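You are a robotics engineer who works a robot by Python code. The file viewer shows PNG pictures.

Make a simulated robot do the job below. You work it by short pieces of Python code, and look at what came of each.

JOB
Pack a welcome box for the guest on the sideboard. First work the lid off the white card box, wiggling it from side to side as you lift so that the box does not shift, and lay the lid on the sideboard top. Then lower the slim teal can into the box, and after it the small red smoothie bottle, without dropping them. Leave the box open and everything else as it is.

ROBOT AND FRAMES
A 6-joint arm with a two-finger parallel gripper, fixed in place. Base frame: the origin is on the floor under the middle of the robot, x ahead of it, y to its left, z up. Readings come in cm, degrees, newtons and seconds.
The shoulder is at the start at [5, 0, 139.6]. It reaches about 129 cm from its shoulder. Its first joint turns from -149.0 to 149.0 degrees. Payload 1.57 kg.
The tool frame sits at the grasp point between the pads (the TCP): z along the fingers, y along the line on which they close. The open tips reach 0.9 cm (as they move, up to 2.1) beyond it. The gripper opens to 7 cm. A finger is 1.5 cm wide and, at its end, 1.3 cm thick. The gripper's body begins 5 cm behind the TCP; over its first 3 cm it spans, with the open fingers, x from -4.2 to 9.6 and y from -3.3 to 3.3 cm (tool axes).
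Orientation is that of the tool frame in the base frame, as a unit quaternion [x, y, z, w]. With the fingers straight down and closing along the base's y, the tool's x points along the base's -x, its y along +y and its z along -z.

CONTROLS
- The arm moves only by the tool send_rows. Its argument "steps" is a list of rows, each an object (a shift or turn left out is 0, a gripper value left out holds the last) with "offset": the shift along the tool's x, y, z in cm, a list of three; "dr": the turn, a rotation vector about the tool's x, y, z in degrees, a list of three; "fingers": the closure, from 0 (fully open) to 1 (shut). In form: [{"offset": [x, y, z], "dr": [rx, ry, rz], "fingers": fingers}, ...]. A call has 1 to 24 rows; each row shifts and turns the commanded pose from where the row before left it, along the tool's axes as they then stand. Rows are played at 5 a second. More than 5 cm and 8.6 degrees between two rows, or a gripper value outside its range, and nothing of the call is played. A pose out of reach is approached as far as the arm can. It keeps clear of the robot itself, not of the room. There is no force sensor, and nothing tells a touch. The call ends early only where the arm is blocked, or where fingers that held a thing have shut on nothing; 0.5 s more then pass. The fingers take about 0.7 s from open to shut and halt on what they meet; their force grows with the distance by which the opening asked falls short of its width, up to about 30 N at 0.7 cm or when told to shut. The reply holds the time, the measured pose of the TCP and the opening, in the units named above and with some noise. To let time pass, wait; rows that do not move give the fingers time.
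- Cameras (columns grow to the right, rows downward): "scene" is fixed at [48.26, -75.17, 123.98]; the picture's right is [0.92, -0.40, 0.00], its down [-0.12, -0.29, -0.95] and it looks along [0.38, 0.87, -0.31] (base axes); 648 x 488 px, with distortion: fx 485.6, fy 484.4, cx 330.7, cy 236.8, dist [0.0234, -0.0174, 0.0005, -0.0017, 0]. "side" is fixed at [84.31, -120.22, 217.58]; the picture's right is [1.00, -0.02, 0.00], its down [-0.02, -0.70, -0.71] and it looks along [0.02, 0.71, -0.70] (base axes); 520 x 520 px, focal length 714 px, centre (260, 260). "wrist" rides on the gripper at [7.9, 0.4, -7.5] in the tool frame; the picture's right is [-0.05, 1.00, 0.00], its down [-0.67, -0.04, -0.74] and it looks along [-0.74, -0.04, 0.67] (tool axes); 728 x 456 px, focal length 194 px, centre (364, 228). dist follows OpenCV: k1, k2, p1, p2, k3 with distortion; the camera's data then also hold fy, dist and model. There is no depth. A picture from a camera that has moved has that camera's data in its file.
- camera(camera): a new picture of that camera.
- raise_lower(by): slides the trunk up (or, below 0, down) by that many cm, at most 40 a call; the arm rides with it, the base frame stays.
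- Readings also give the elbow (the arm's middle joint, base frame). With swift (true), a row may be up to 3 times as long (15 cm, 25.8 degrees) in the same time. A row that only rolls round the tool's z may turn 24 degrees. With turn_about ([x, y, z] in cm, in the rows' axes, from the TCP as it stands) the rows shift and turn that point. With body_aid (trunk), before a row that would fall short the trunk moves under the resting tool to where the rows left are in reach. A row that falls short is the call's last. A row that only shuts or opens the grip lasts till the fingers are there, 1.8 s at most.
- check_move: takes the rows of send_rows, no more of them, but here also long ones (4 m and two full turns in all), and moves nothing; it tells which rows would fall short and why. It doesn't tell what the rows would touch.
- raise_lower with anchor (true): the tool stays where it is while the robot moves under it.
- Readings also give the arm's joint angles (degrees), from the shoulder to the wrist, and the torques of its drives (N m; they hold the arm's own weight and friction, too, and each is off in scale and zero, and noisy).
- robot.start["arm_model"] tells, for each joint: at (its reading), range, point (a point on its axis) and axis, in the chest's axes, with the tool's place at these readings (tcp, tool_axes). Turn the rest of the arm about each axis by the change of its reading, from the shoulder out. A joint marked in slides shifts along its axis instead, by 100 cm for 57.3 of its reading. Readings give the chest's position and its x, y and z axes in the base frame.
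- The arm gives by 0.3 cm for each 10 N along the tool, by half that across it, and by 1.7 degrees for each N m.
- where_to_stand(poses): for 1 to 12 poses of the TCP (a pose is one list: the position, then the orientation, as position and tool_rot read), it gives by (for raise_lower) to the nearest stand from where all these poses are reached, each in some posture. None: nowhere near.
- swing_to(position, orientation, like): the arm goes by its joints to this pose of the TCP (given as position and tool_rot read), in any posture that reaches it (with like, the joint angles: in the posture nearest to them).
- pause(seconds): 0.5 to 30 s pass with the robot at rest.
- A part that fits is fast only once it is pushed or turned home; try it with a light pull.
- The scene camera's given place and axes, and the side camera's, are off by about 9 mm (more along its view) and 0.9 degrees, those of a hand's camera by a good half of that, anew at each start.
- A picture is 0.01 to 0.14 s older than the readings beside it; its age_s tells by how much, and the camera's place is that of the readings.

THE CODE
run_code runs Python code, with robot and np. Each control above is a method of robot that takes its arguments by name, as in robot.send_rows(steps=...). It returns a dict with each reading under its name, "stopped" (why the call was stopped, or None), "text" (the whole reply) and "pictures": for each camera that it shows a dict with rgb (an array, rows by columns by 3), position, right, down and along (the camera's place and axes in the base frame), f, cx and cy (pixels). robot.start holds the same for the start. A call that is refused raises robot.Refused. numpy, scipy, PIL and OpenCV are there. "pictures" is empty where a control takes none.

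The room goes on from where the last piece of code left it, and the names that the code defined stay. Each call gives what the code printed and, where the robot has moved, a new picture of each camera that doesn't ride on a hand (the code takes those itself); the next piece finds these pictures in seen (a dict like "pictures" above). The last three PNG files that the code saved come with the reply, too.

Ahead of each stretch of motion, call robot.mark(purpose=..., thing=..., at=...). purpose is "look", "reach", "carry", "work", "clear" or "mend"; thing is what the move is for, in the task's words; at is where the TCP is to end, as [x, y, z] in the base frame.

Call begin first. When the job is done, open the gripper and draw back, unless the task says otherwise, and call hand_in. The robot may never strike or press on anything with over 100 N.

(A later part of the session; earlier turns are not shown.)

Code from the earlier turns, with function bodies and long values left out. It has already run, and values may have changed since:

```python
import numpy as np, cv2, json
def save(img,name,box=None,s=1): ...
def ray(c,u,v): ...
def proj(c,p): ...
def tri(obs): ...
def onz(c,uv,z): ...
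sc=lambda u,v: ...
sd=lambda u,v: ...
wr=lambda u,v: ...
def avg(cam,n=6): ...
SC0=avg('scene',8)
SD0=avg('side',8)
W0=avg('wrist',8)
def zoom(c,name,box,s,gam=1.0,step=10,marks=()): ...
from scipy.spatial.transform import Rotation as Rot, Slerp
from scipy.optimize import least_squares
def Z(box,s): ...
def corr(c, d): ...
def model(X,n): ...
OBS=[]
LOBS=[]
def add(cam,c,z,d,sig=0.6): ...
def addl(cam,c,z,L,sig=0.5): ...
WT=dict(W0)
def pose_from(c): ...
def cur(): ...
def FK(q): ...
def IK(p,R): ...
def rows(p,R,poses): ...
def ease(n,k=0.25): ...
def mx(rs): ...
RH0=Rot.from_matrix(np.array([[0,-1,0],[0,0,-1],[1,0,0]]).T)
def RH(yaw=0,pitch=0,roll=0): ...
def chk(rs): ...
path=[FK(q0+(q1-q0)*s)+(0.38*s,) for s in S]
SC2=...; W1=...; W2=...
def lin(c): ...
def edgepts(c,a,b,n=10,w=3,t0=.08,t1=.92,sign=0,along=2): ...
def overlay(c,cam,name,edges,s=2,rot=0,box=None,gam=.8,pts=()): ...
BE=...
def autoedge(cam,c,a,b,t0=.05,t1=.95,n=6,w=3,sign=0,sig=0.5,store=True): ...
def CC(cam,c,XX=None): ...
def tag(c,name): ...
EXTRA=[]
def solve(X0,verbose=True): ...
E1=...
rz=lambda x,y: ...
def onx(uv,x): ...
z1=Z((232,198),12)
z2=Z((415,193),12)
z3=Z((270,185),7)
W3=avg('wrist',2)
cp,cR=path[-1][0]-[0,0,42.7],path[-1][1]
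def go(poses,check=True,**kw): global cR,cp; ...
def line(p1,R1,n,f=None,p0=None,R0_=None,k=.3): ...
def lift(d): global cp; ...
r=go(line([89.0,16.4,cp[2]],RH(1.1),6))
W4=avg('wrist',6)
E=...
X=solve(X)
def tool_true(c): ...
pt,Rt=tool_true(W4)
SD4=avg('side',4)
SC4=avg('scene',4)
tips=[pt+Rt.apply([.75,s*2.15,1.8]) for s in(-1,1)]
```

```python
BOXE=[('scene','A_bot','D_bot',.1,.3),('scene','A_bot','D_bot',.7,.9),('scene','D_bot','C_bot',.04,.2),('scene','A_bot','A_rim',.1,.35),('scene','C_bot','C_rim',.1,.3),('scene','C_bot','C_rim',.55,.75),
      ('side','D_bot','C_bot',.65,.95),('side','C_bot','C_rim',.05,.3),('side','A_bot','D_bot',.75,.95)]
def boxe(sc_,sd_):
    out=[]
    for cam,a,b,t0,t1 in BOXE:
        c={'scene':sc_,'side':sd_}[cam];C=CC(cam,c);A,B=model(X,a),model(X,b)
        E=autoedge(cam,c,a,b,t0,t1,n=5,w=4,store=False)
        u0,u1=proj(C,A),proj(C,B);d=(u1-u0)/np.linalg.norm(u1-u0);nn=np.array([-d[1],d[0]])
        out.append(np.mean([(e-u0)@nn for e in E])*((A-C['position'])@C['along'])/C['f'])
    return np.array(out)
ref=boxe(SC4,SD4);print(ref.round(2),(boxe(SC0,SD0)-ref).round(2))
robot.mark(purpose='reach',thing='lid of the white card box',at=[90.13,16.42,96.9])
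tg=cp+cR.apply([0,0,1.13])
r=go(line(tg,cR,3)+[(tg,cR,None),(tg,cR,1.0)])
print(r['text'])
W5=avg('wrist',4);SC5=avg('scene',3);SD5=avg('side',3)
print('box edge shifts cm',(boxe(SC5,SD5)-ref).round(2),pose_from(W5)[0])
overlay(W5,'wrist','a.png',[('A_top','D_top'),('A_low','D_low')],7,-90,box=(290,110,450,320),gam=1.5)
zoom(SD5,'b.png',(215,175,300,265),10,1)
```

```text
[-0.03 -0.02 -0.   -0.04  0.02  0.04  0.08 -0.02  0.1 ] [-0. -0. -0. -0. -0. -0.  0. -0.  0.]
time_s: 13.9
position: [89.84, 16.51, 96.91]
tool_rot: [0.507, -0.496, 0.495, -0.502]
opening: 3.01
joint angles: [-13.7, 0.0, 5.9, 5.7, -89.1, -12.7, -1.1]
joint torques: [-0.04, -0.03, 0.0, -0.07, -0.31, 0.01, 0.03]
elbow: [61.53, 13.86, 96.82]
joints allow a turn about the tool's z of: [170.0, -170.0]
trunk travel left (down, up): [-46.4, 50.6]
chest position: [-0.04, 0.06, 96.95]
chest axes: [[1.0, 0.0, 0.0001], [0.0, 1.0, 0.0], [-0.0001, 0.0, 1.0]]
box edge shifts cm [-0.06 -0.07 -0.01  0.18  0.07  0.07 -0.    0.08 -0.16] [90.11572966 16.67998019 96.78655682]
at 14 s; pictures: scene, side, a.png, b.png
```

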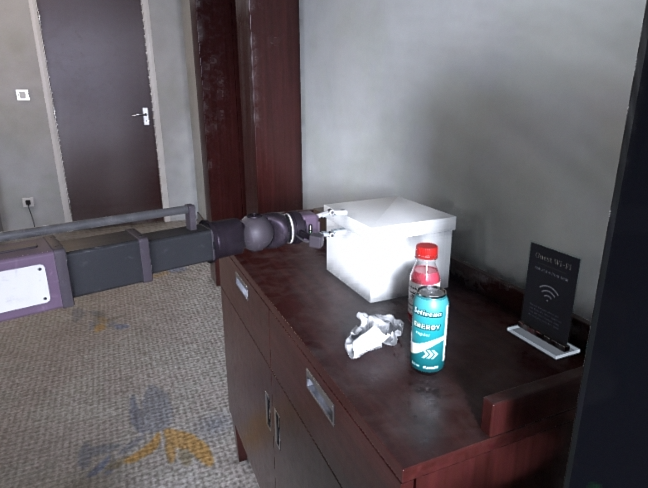

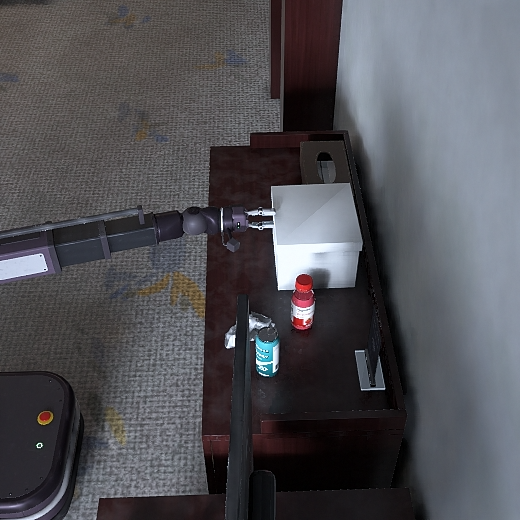

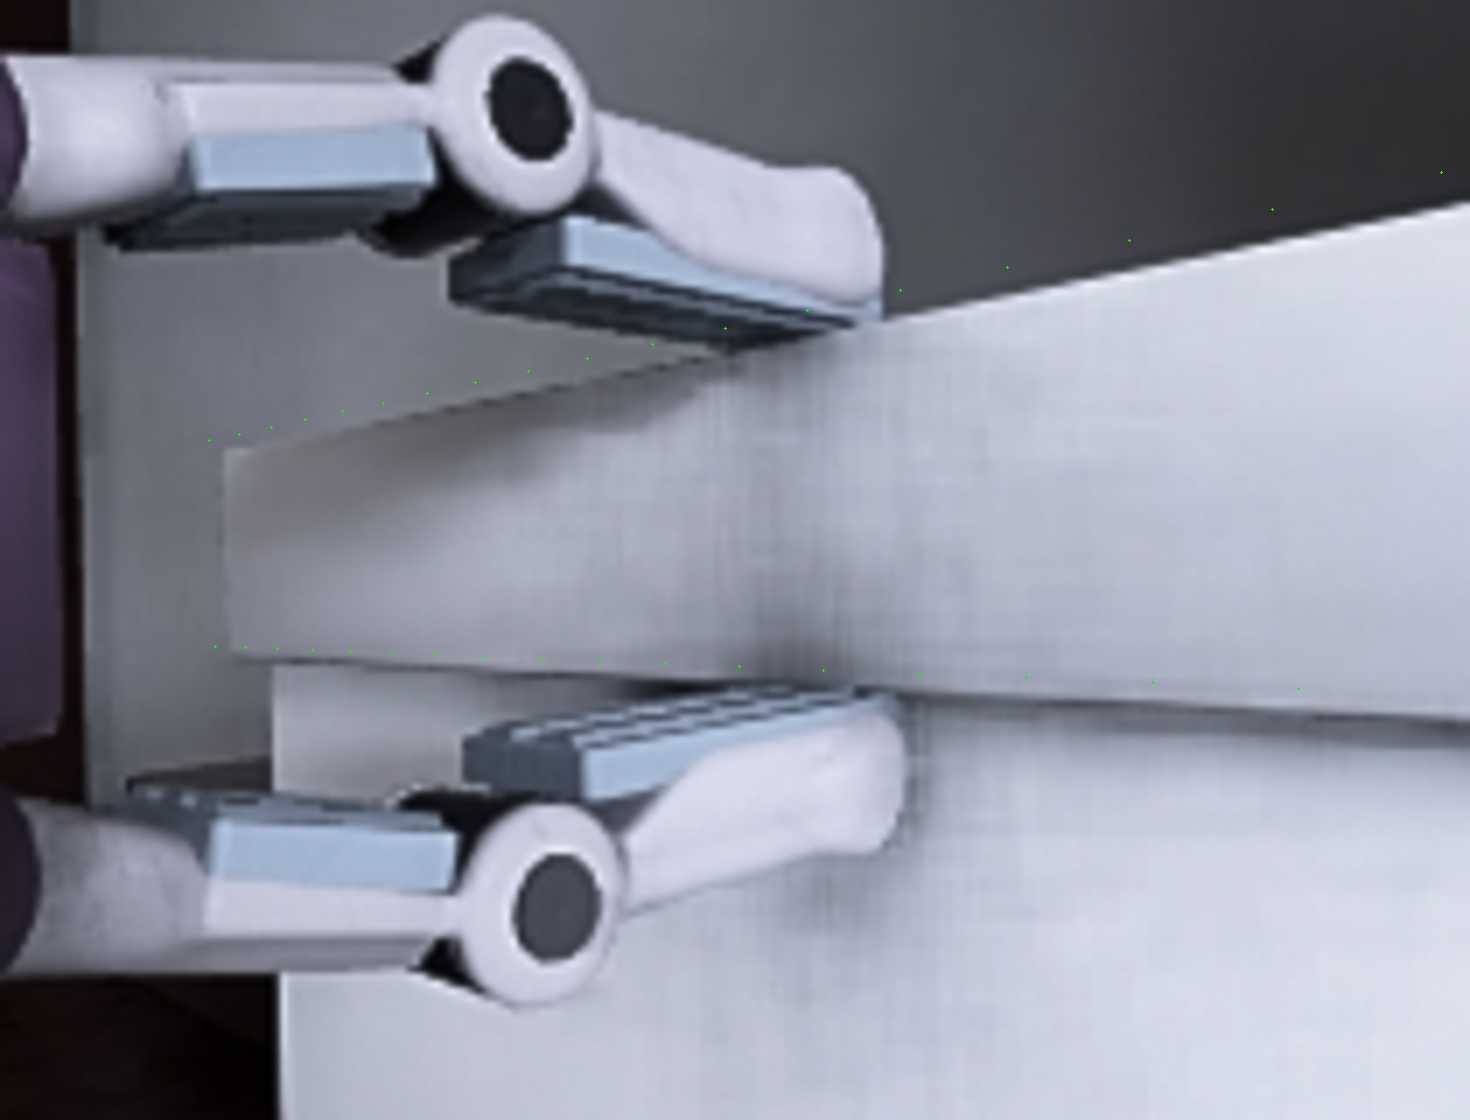

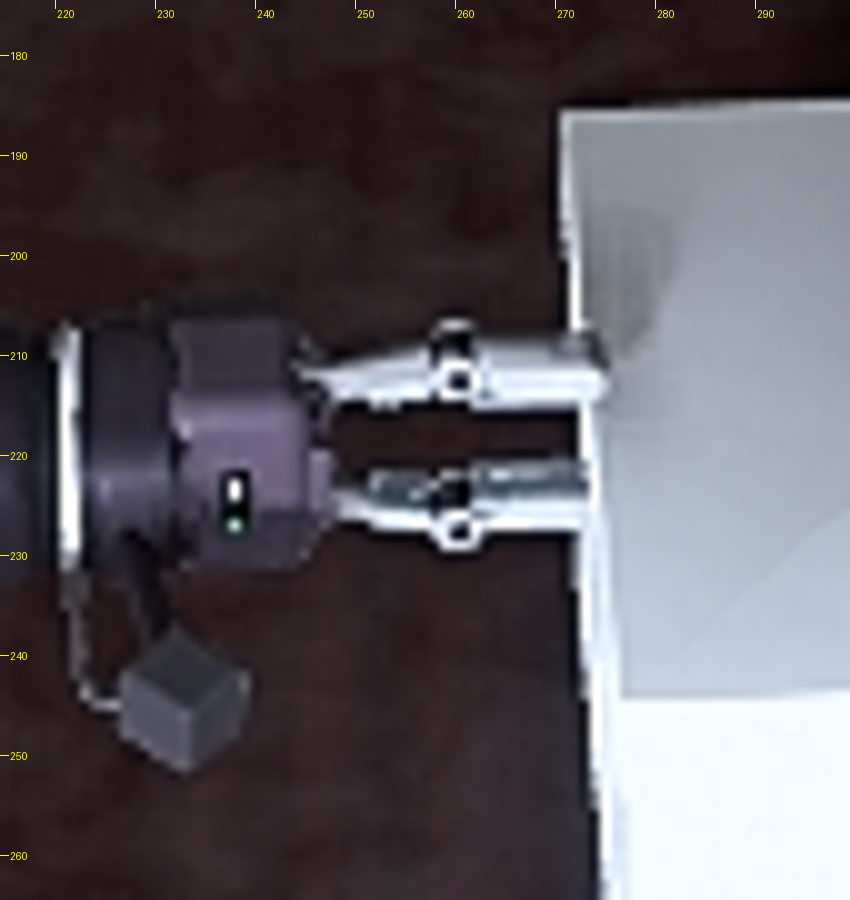

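```python
def moved(n,d,ctr): return Rot.from_rotvec(np.radians(d[3:])).apply(model(X,n)-ctr)+ctr+d[:3]
lidc=(model(X,'A_top')+model(X,'D_low'))/2
boxc=(model(X,'A_bot')+model(X,'C_bot'))/2
TE=[('wrist','L','A_top','D_top',.1,.4,0),('wrist','L','A_top','D_top',.6,.95,0),('wrist','L','A_low','D_low',.6,.95,-1),('wrist','L','A_top','A_low',.2,.8,0),
    ('wrist','B','A_bot','D_bot',.05,.95,0),('wrist','B','A_bot','A_rim',.05,.38,0),
    ('scene','L','C_top','C_low',.3,.7,0),('scene','L','B_top','C_top',.3,.9,0),('scene','L','A_top','B_top',.15,.6,0),
    ('side','L','A_top','B_top',.1,.9,0),('side','L','B_top','C_top',.1,.9,0),('side','L','A_top','D_top',.05,.25,0)]+[(c,'B',a,b,t0,t1,0) for c,a,b,t0,t1 in BOXE]
def track(pics,L0,B0,TE=TE,ws=(5,2.5),name=None):
    v=np.concatenate([L0,B0,np.zeros(6)]).astype(float)
    base={k:corr(c,X[k]) for k,c in pics.items()}
    def pt(v,w,n): return moved(n,v[:6],lidc) if w=='L' else moved(n,v[6:12],boxc)
    def cams(v): 
        o=dict(base)
        if 'wrist' in o: o['wrist']=corr(base['wrist'],v[12:])
        return o
    v0=v.copy()
    for w in ws:
        ob=[];Cs=cams(v)
        for cam,wh,a,b,t0,t1,sg in TE:
            if cam not in pics: continue
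            C=Cs[cam];A,B=pt(v,wh,a),pt(v,wh,b);H,Wd=C['rgb'].shape[:2]
            us=[proj(C,A+(B-A)*t) for t in np.linspace(t0,t1,60) if (A+(B-A)*t-C['position'])@C['along']>1]
            us=[u for u in us if 6<u[0]<Wd-7 and 6<u[1]<H-7]
            if len(us)<2: continue
            E=edgepts(C,us[0],us[-1],4,w if cam=='wrist' else w*.6,0,1,sg)
            ob.append((cam,wh,a,b,E))
        def res(v):
            Cs=cams(v);r=[]
            for cam,wh,a,b,E in ob:
                C=Cs[cam];n=np.cross(pt(v,wh,a)-C['position'],pt(v,wh,b)-C['position']);n/=np.hypot(n@C['right'],n@C['down'])
                for e in E:
                    d=ray(C,*e)[1];r.append(n@d/(d@C['along'])*C['f']/.4)
            return np.concatenate([r,v[12:]/.1,(v-v0)[:12]/3])
        s=least_squares(res,v,loss='cauchy',max_nfev=20);v=s.x
    print('lid',v[:6].round(2),'box',v[6:12].round(2),'med',np.median(np.abs(s.fun)).round(2))
    if 'wrist' in pics:
        p_,R_=pose_from(corr(pics['wrist'],v[12:]))
        f=lambda n:R_.inv().apply(pt(v,'L',n)-p_)
        print('tool',p_.round(2),'rim top in tool',((f('A_top')+f('D_top'))/2).round(2),'low',((f('A_low')+f('D_low'))/2).round(2),'back top',((f('B_top')+f('C_top'))/2).round(2))
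    return v[:6],v[6:12]
Lp,Bp=track(dict(wrist=W4,scene=SC4,side=SD4),np.zeros(6),np.zeros(6))
Lp,Bp=track(dict(wrist=W5,scene=SC5,side=SD5),np.zeros(6),np.zeros(6))
print(cp,IK(cp,cR))
def wpose(xy,zw,yaw,pitch,roll,tip=1.8):
    # pinch point at xy, wrist centre at height zw
    R=RH(yaw,-pitch,roll);a=R.apply([0,0,1])
    g=np.array([xy[0],xy[1],zw+a[2]*(18.6+tip)])
    return g-a*tip,R,None
gxy=(cp+cR.apply([0,0,1.8]))[:2];zw=cp[2]
N=12
test=[wpose(gxy,zw,1.1,0.8*(i+1)/N,1.2*np.sin(2*np.pi*(i+1)/4)) for i in range(N)]
print(chk(rows(cp,cR,test)));print(IK(*test[-1][:2]))
```

```text
lid [-0.03 -0.09  0.03 -0.06  0.2   0.13] box [-0.12 -0.17  0.13  0.17  0.01  0.18] med 0.15
tool [88.97 16.53 96.95] rim top in tool [ 0.28 -1.53  2.7 ] low [0.27 1.44 2.7 ] back top [ 0.17 -1.52 23.56]
lid [ 0.12 -0.03 -0.07  0.04 -0.34  0.07] box [ 0.04 -0.1   0.06  0.03  0.08  0.  ] med 0.15
tool [90.04 16.66 96.87] rim top in tool [ 0.33 -1.5   1.75] low [0.32 1.47 1.78] back top [ 0.24 -1.69 22.61]
[90.12979175 16.42169311 96.89837112] [ 13.50082372  68.38287325  96.89837112 -90.         -12.40082372   0.        ]
every row is in reach
[ 13.50046594  68.38481537  96.89837112 -93.72038323 -12.42584127   3.63347074]
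at 14 s; pictures: scene, side
```

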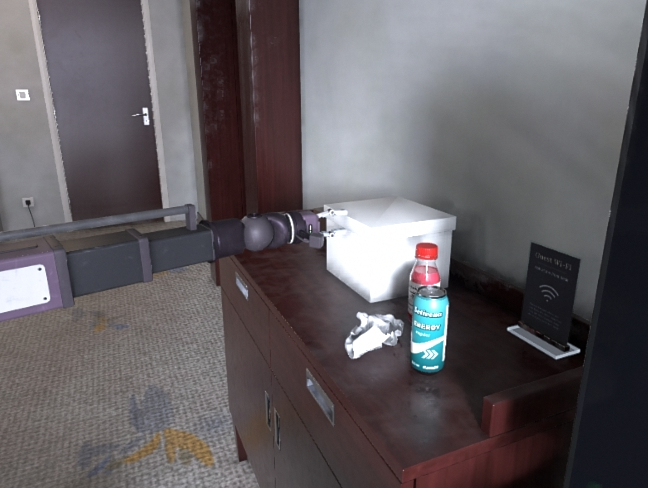

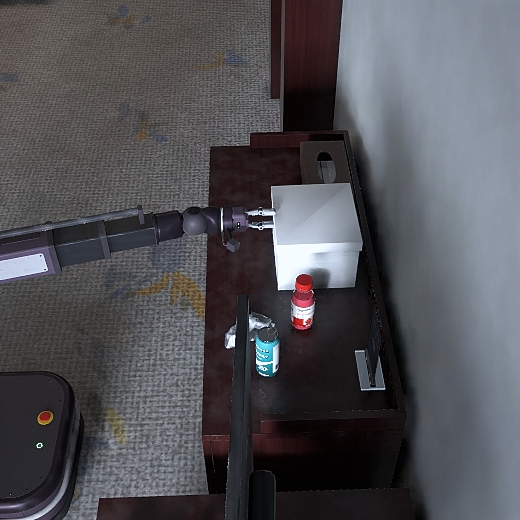

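```python
robot.mark(purpose='work',thing='lid of the white card box',at=[90.13,16.42,101.0])
def wiggle(p0,p1,amp,cycles=2,ramp=False,lat=0.0,yaw=0.0):
    N=4*cycles;zw=IK(cp,cR)[2];out=[]
    for i in range(N):
        s=(i+1)/N;w=np.sin(2*np.pi*(i+1)/4)*(s if ramp else 1)
        out.append(wpose(gxy+[0,lat*w],zw,1.1+yaw*w,p0+(p1-p0)*s,amp*w))
    return go(out)
def look(n=2):
    global Wn,SCn,SDn,Lp,Bp
    Wn=avg('wrist',n);SCn=avg('scene',n);SDn=avg('side',n)
    print('box edge shifts cm',(boxe(SCn,SDn)-ref).round(2))
r=wiggle(0,0.8,1.5,2,True)
print(r['opening'],r['position'],r['joint torques'],r['joint angles'])
look()
Lp,Bp=track(dict(wrist=Wn,scene=SCn,side=SDn),Lp+[0,0,.3,0,-.4,0],Bp)
overlay(Wn,'wrist','a.png',[('A_bot','D_bot'),('A_bot','A_rim')],3,-90,box=(290,0,728,320),gam=1.2)
zoom(SCn,'b.png',(300,180,470,315),7,1.3)
```

```text
3.01 [90.07, 16.37, 97.17] [-0.17, -0.03, 0.3, 0.21, -0.27, -0.09, 0.0] [-13.6, 0.0, 5.9, 5.7, -92.4, -12.7, 2.0]
box edge shifts cm [-0.14 -0.17  0.01  0.22  0.19  0.18  0.    0.23 -0.23]
lid [ 0.21 -0.08  0.21 -0.13 -1.01 -0.03] box [ 0.11 -0.19  0.14  0.13 -0.14  0.09] med 0.15
tool [90.12 16.55 97.13] rim top in tool [ 0.27 -1.5   1.77] low [0.26 1.47 1.8 ] back top [ 0.21 -1.68 22.63]
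at 16 s; pictures: scene, side, a.png, b.png
```

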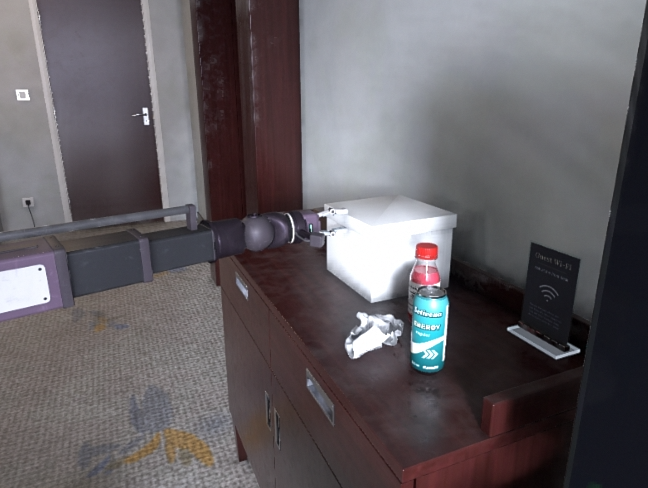

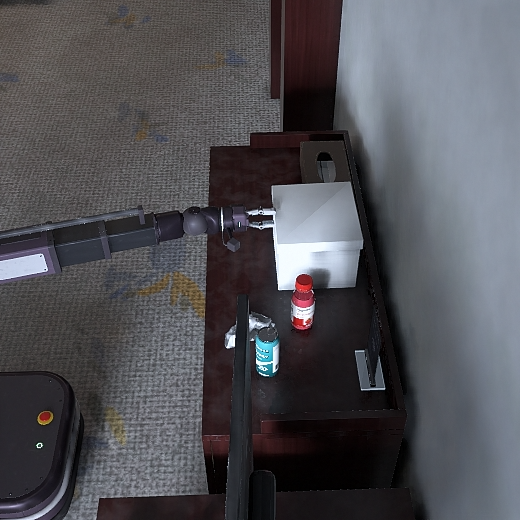

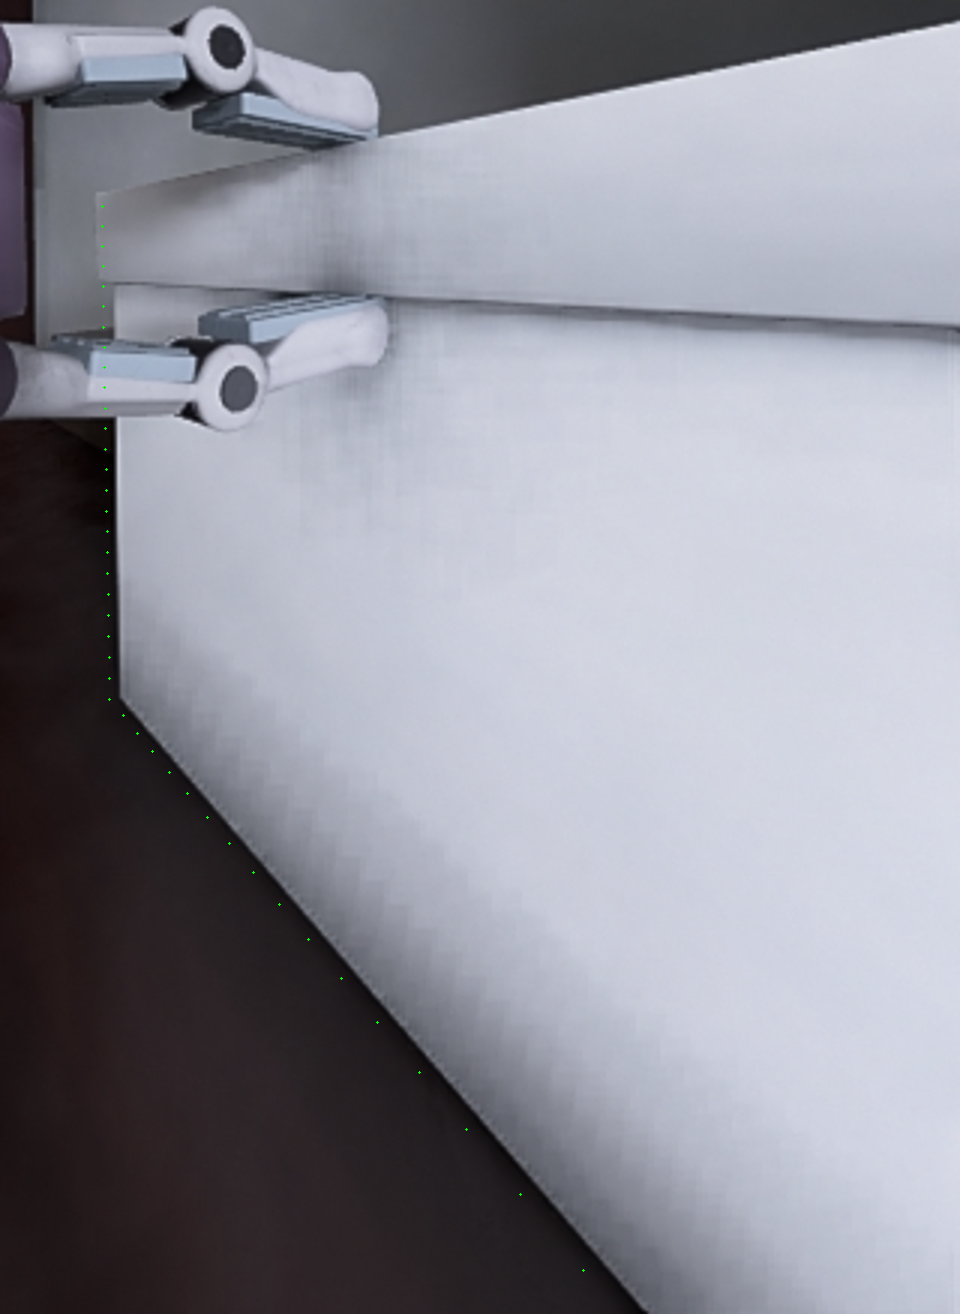

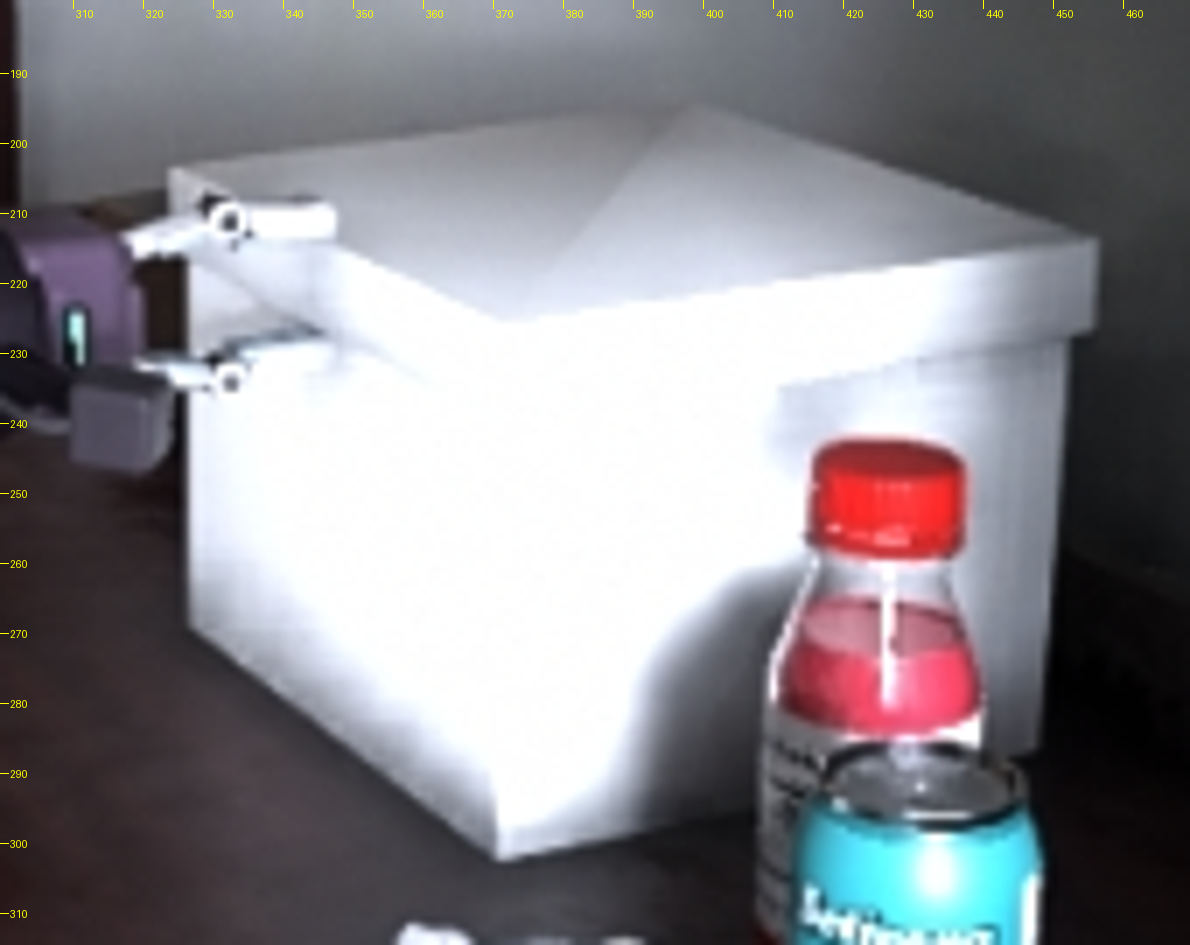

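```python
def wiggle(p0,p1,amp,cycles=2,lat=0.0):
    N=4*cycles;zw=IK(cp,cR)[2];out=[]
    for i in range(N):
        s=(i+1)/N;w=np.sin(2*np.pi*(i+1)/4);pi_=p0+(p1-p0)*s
        out.append(wpose(gxy+[-2.4*np.radians(pi_-0.8),lat*w],zw,1.1,pi_,amp*w))
    return go(out)
pitch=0.8
def step(d,dp):
    global pitch,Lp,Bp
    r=lift(d);look(1)
    Lp=Lp+[0,0,d,0,0,0]
    r=wiggle(pitch,pitch+dp,1.8);pitch+=dp
    print(r['opening'],r['position'])
    look()
    Lp,Bp=track(dict(wrist=Wn,scene=SCn,side=SDn),Lp+[0,0,dp*.54,0,-dp,0],Bp)
step(0.45,0.7)
zoom(SCn,'b.png',(300,180,470,315),7,1.3)
```

```text
box edge shifts cm [-0.14 -0.17  0.01  0.22  0.2   0.18  0.    0.23 -0.23]
3.01 [90.16, 16.48, 97.74]
box edge shifts cm [-0.18 -0.22  0.02  0.26  0.25  0.23  0.01  0.29 -0.28]
lid [ 0.23 -0.06  0.92 -0.11 -1.87  0.13] box [ 0.14 -0.21  0.16  0.19 -0.09  0.23] med 0.15
tool [90.16 16.69 97.82] rim top in tool [ 0.39 -1.5   1.75] low [0.38 1.47 1.78] back top [ 0.28 -1.69 22.6 ]
at 19 s; pictures: scene, side, b.png
```

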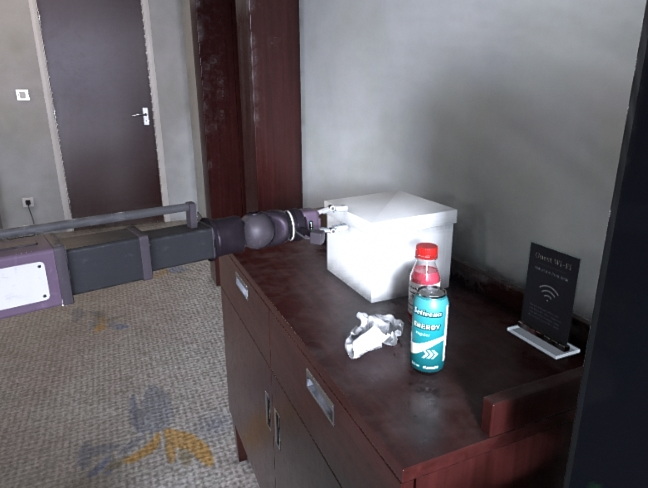

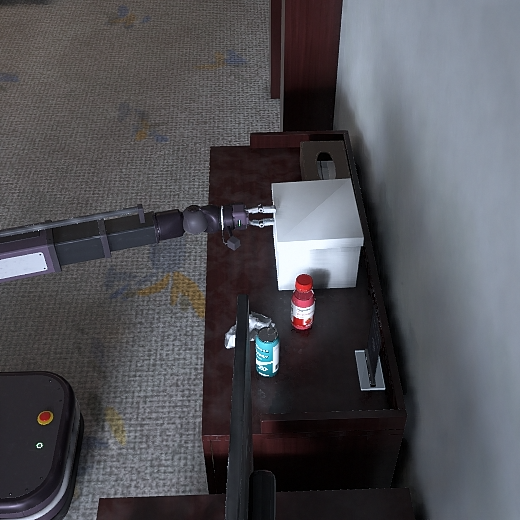

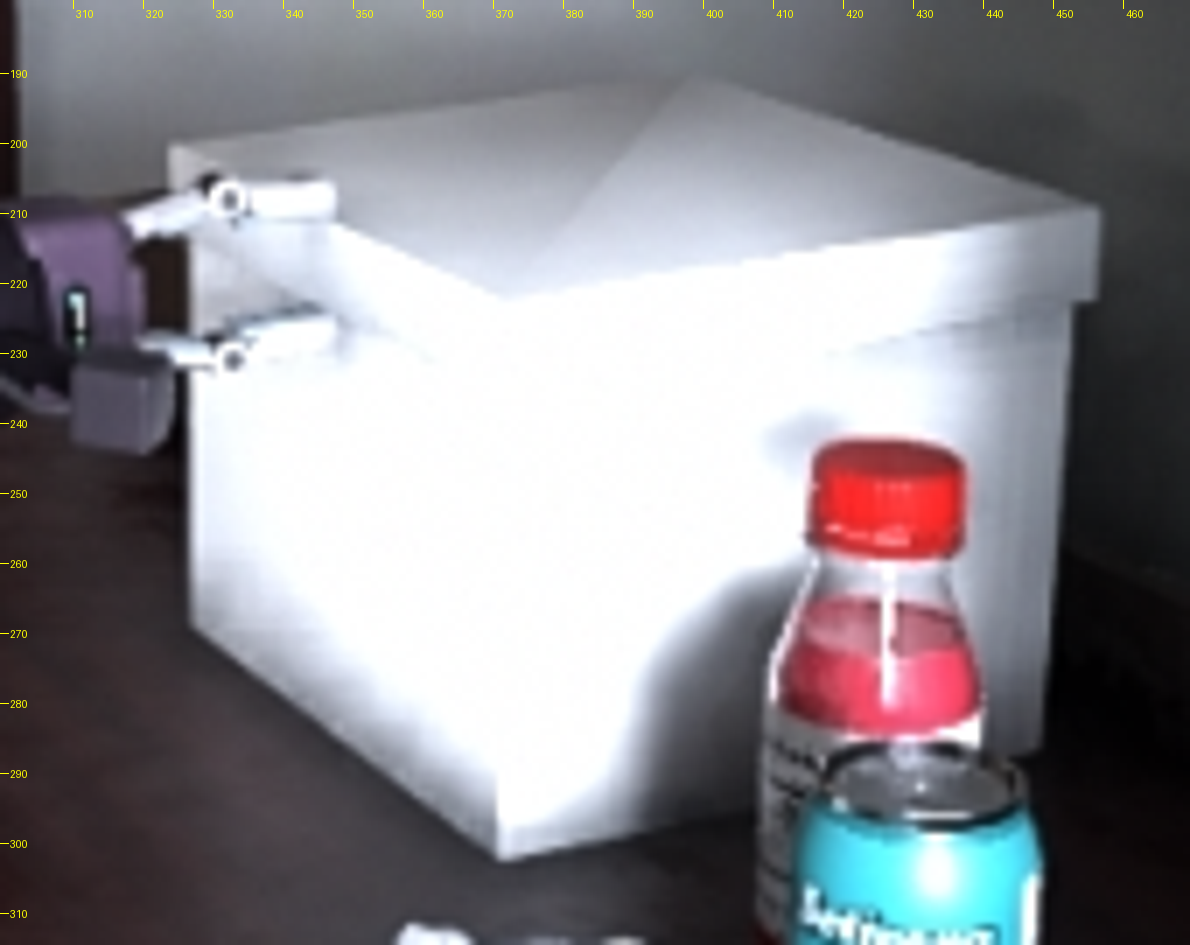

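```python
gxy=gxy-[0.06,0]
for k in range(3):
    step(0.55,0.5)
    if np.abs(boxe(SCn,SDn)-ref).max()>0.5: break
zoom(SCn,'b.png',(300,170,470,315),7,1.3)
overlay(Wn,'wrist','a.png',[],4,-90,box=(280,0,520,320),gam=1.2)
```

```text
box edge shifts cm [-0.18 -0.22  0.02  0.26  0.24  0.23  0.01  0.29 -0.28]
3.01 [89.99, 16.33, 98.55]
box edge shifts cm [-0.17 -0.2   0.02  0.26  0.24  0.22  0.02  0.27 -0.26]
lid [ 0.14 -0.1   1.66 -0.17 -2.35  0.11] box [ 0.12 -0.24  0.17  0.16 -0.14  0.17] med 0.14
tool [90.07 16.6  98.55] rim top in tool [ 0.34 -1.5   1.75] low [0.33 1.47 1.77] back top [ 0.26 -1.69 22.6 ]
box edge shifts cm [-0.17 -0.2   0.02  0.26  0.24  0.22  0.02  0.27 -0.26]
3.01 [89.88, 16.4, 99.2]
box edge shifts cm [-0.17 -0.2   0.02  0.26  0.24  0.22  0.02  0.27 -0.26]
lid [ 0.13 -0.08  2.42 -0.21 -2.92  0.1 ] box [ 0.12 -0.21  0.15  0.2  -0.02  0.2 ] med 0.13
tool [90.06 16.58 99.3 ] rim top in tool [ 0.31 -1.5   1.75] low [0.3  1.47 1.78] back top [ 0.25 -1.69 22.61]
box edge shifts cm [-0.17 -0.2   0.02  0.26  0.24  0.22  0.02  0.27 -0.26]
3.01 [90.0, 16.43, 100.0]
box edge shifts cm [-0.17 -0.2   0.02  0.26  0.24  0.22  0.02  0.27 -0.26]
lid [ 0.11 -0.04  3.05 -0.22 -3.41 -0.16] box [ 0.14 -0.21  0.15  0.19 -0.09  0.12] med 0.16
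tool [90.06 16.59 99.91] rim top in tool [ 0.28 -1.49  1.73] low [0.27 1.48 1.76] back top [ 0.29 -1.68 22.58]
at 27 s; pictures: scene, side, b.png, a.png
```

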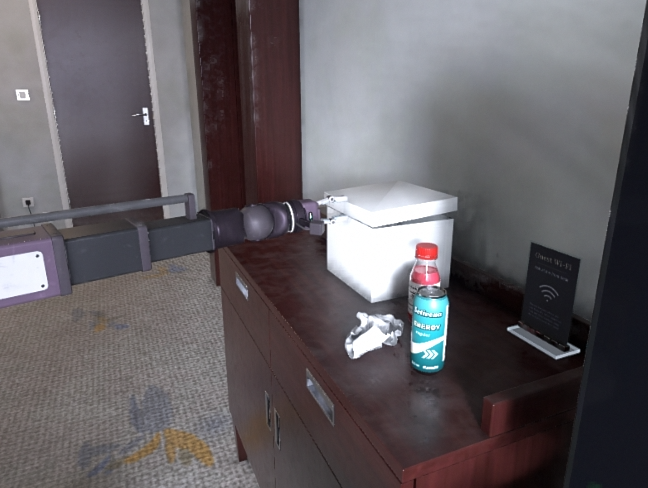

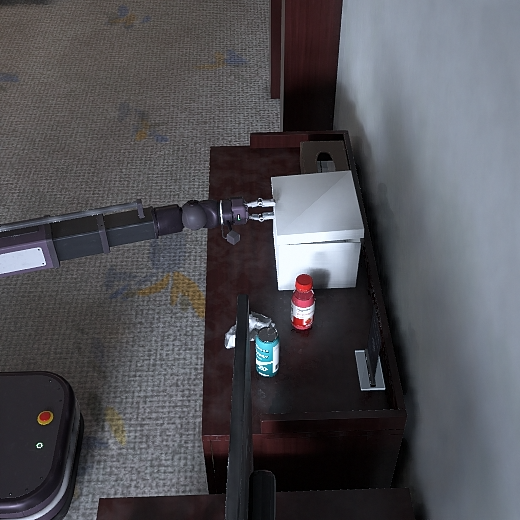

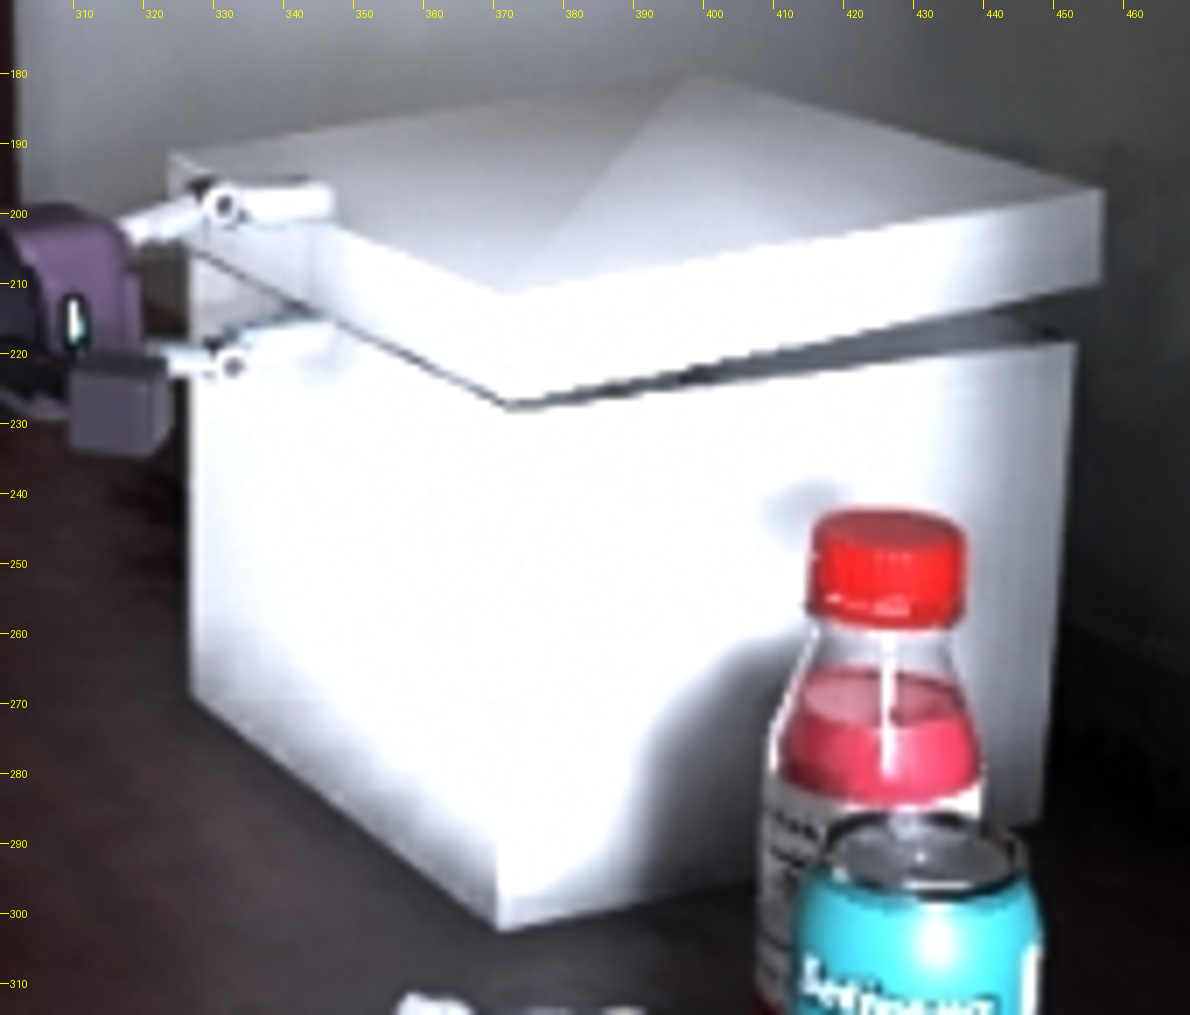

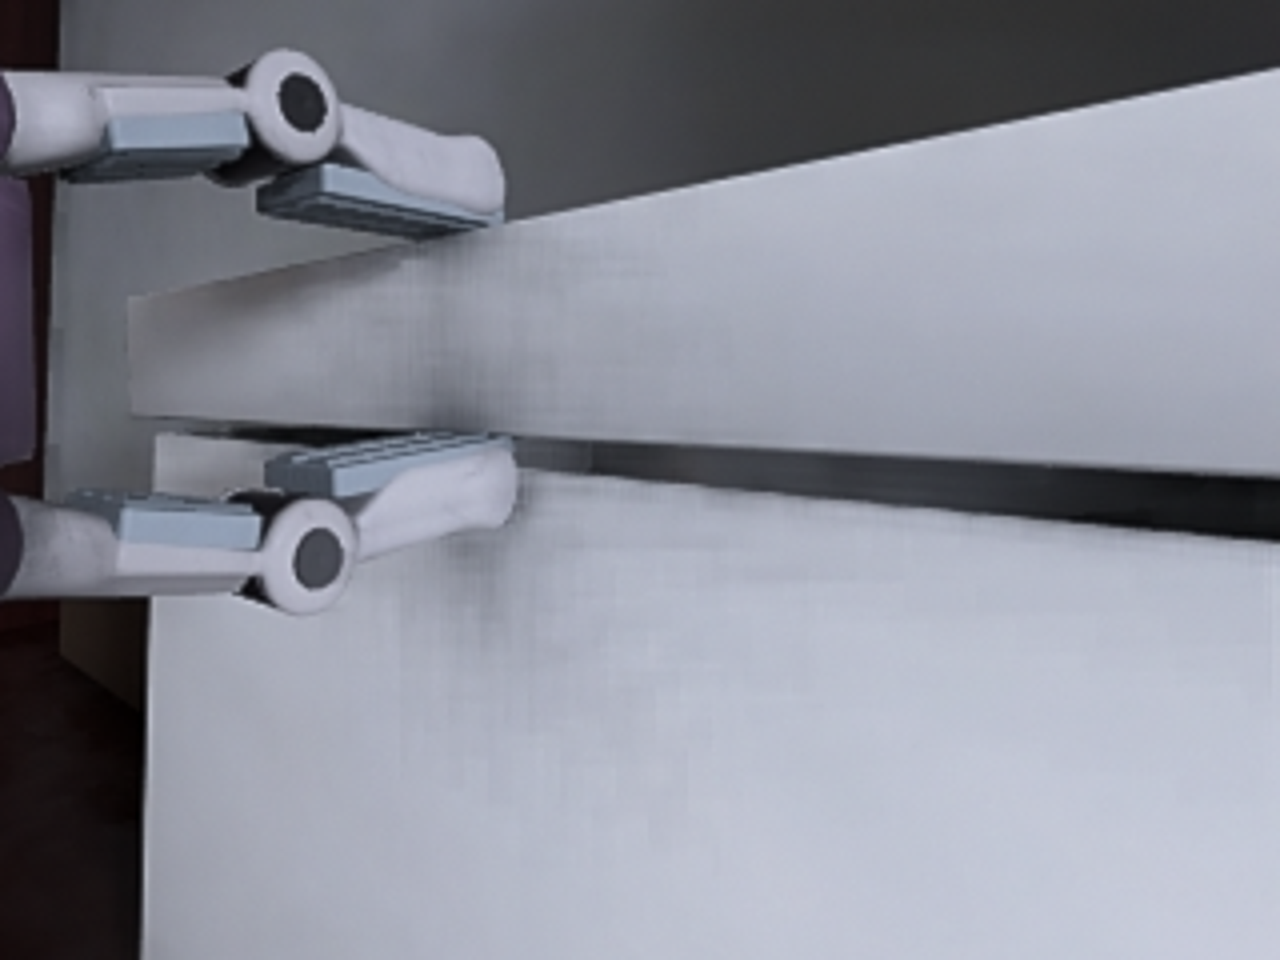

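```python
robot.mark(purpose='carry',thing='lid of the white card box',at=[71.15,46.5,83.5])
r=lift(2.6)
zw=IK(cp,cR)[2];g0=(cp+cR.apply([0,0,1.8]))[:2];g1=np.array([72.95,46.5])
pth=[wpose(g0+(g1-g0)*s,zw,1.1-1.0*s,3.0-3.5*s,0) for s in ease(18,.35)]
r=go(pth);print(r['opening'],r['position'])
W6=avg('wrist',2);SD6=avg('side',1)
if abs(r['opening']-3.0)<0.15:
    r=lift(85.3-cp[2]);print(r['text'])
look(4);W7=Wn
print(cp,pose_from(W7)[0])
overlay(W7,'wrist','a.png',[('sb_fr','sb_fl')],2,-90,gam=.7)
zoom(SCn,'b.png',(160,190,350,300),7,.8)
zoom(SDn,'c.png',(160,120,320,240),8,.7)
```

```text
3.01 [71.28, 46.33, 101.42]
time_s: 34.3
position: [71.3, 46.43, 85.24]
tool_rot: [0.506, -0.501, 0.498, -0.496]
opening: 3.01
joint angles: [-44.2, 0.0, 5.4, 5.2, -89.0, -44.0, -1.1]
joint torques: [0.09, -0.03, 0.15, -0.15, -0.94, 0.02, -0.07]
elbow: [45.54, 39.48, 84.97]
trunk travel left (down, up): [-35.0, 62.0]
chest position: [0.07, 0.04, 85.4]
chest axes: [[1.0, 0.0, 0.0001], [0.0, 1.0, -0.0001], [-0.0001, 0.0001, 1.0]]
box edge shifts cm [-0.17 -0.2   0.02  0.26  0.24  0.21  0.02  0.27 -0.26]
[71.15007128 46.49685853 85.3       ] [71.53387466 46.61126377 85.29950133]
at 34 s; pictures: scene, side, a.png, b.png, c.png
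```

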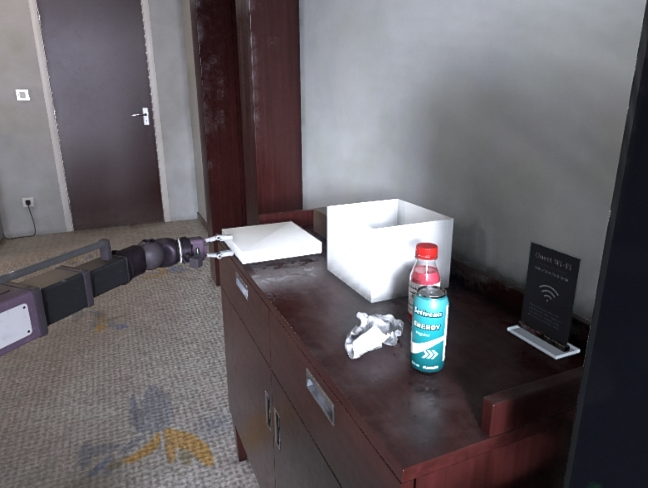

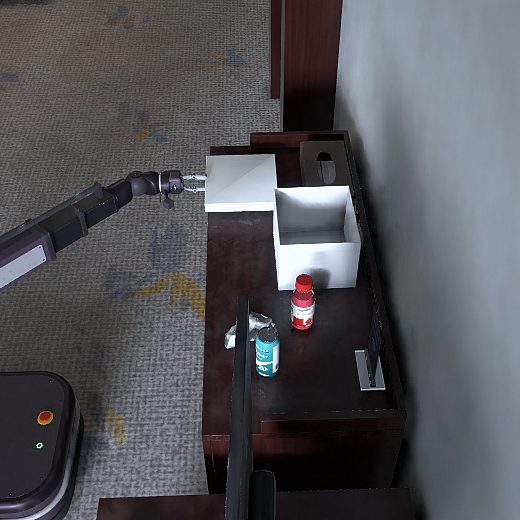

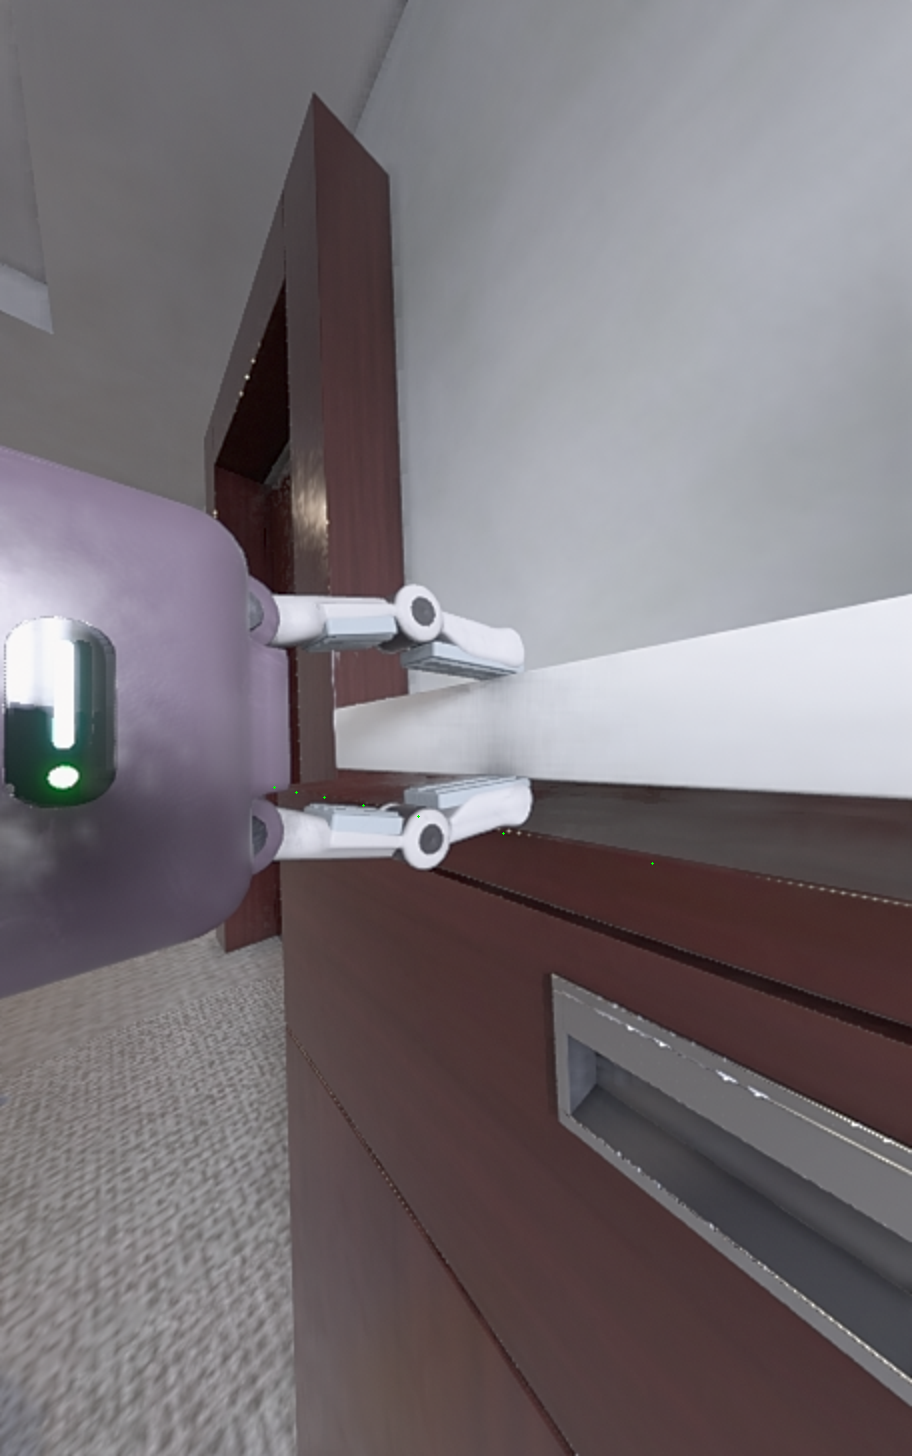

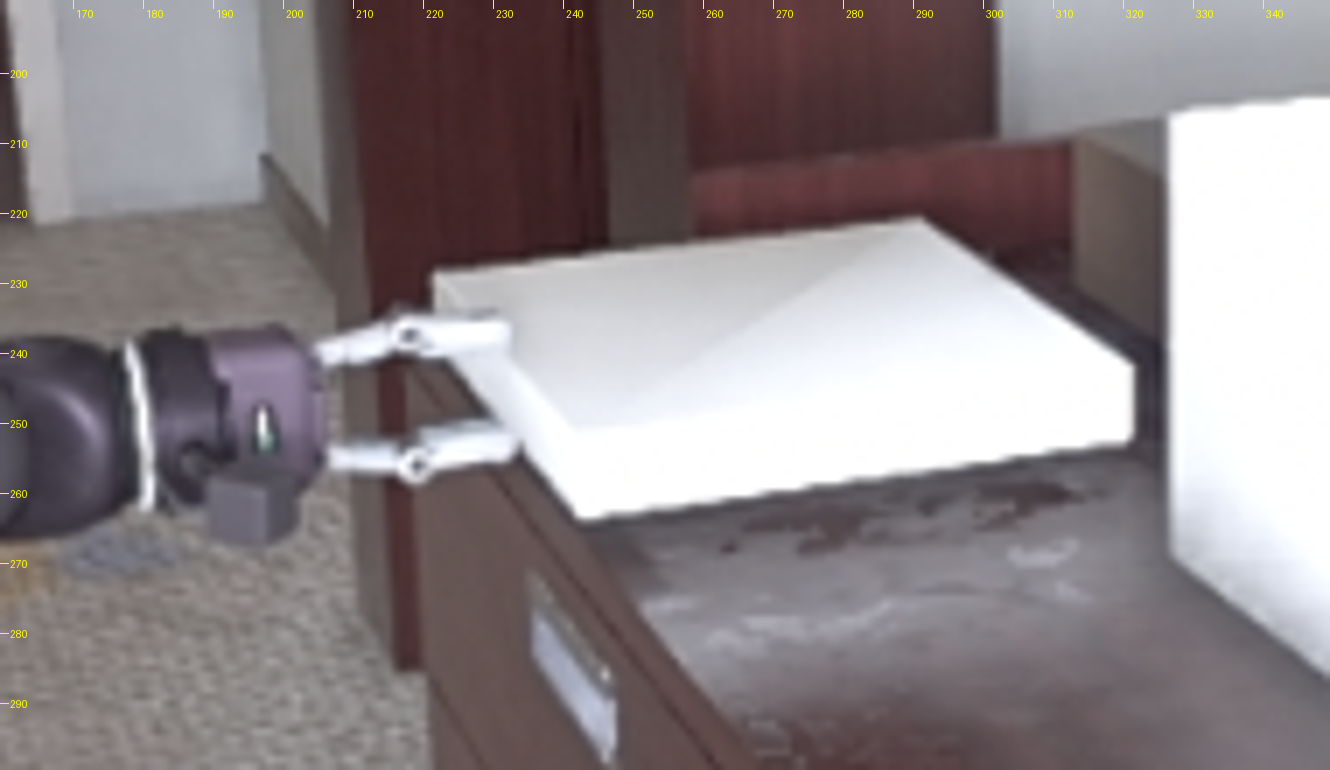

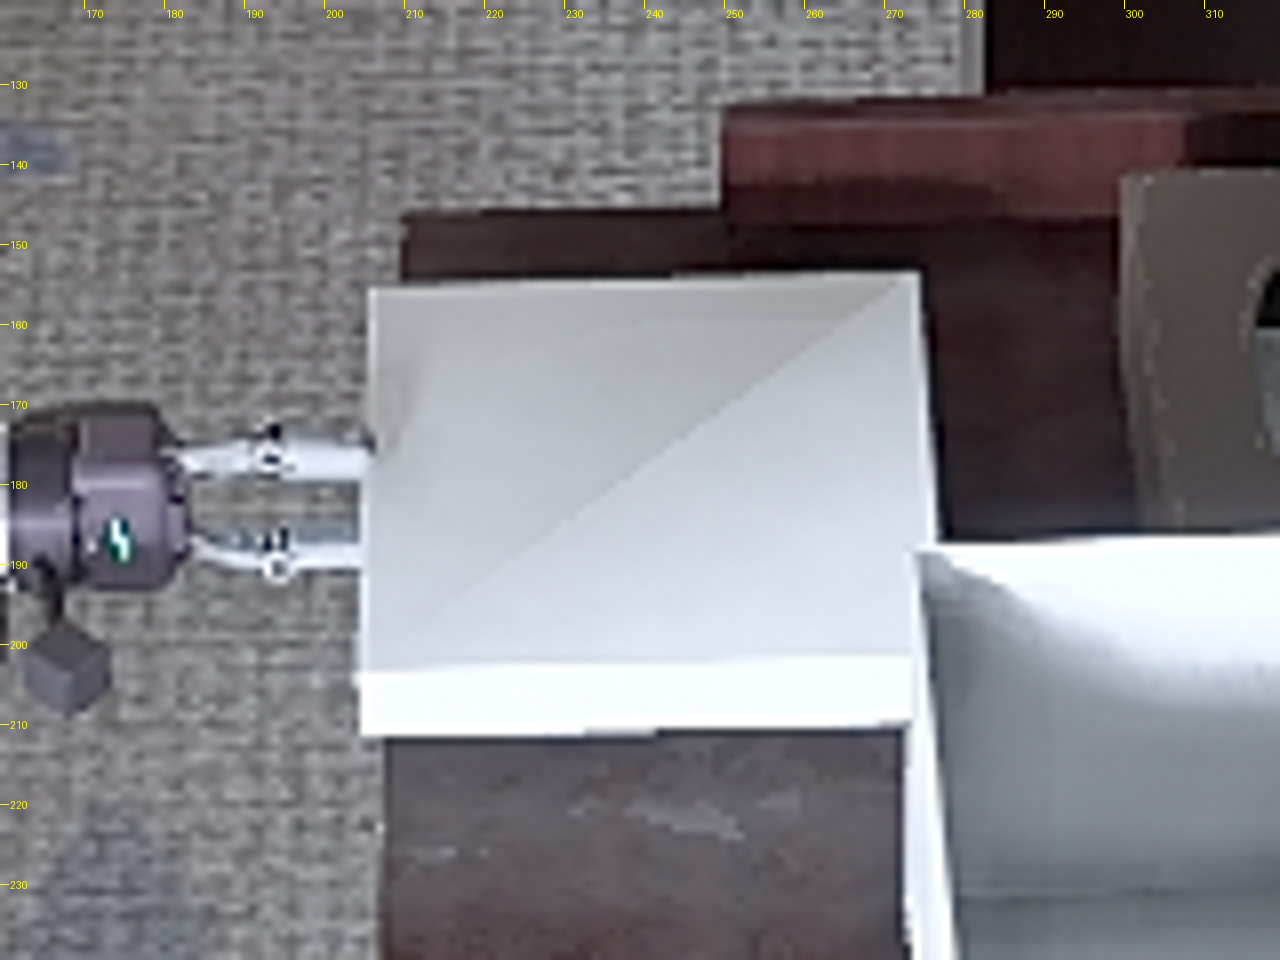

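```python
C=corr(WT,X['wrist'])
def ontz(uv,zz):
    o,d=ray(C,*uv);return (o+d*(zz-o[2])/d[2]).round(2)
for zz in (2.25,2.45):
    print([ontz(rz(*q),zz) for q in [(520,831),(652,856),(800,884),(900,902)]])
print([ontz(rz(*q),1.77) for q in [(560,781),(652,785),(900,798)]])
zs_=Z((160,190),7);zd=Z((160,120),8);a,b=CC('scene',SCn),CC('side',SDn)
for n,u,v in [('A',(434,271),(370,288)),('B',(921,216),(919,270)),('D',(578,431),(358,672)),('Dlow',(582,521),(361,736))]: print(n,tri([(a,zs_(*u)),(b,zd(*v))]))
print('tissue',onz(a,Z((205,190),8)(866,323),82),tri([(a,Z((205,190),8)(866,150)),(b,zd(1121,174))]))
print((pose_from(W7)[1]*RH0.inv()).as_euler('ZYX',degrees=True))
```

```text
[array([0.14, 3.14, 2.25]), array([3.93, 3.18, 2.25]), array([6.46, 3.21, 2.25]), array([7.64, 3.2 , 2.25])]
[array([-0.02,  3.2 ,  2.45]), array([3.85, 3.24, 2.45]), array([6.44, 3.26, 2.45]), array([7.64, 3.26, 2.45])]
[array([1.92, 1.53, 1.77]), array([4.21, 1.51, 1.77]), array([7.73, 1.52, 1.77])]
A (array([72.97, 57.25, 86.87]), [0.0, 0.0])
B (array([93.91, 57.76, 86.77]), [0.02, 0.02])
D (array([73.08, 34.5 , 87.04]), [0.01, 0.01])
Dlow (array([73.05, 34.87, 83.67]), [0.1, 0.1])
tissue [102.14  60.94  82.  ] (array([101.79,  60.06,  89.29]), [0.07, 0.07])
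[ 0.14335968  0.68160826 -0.36915032]
at 34 s; pictures: none, as the robot has not moved
```

```python
robot.mark(purpose='carry',thing='lid of the white card box',at=[70.95,46.5,83.6])
r=go([(cp+[-0.2,0,0],cR,None)])
r=lift(-1.7);print(r['opening'],r['position'],r['joint torques'])
W8=avg('wrist',2)
overlay(W8,'wrist','a.png',[],4,-90,box=(280,0,520,320),gam=.7)
```

```text
3.01 [71.19, 46.46, 83.49] [-0.06, -0.03, -0.04, 0.13, -0.9, 0.01, -0.15]
at 36 s; pictures: scene, side, a.png
```

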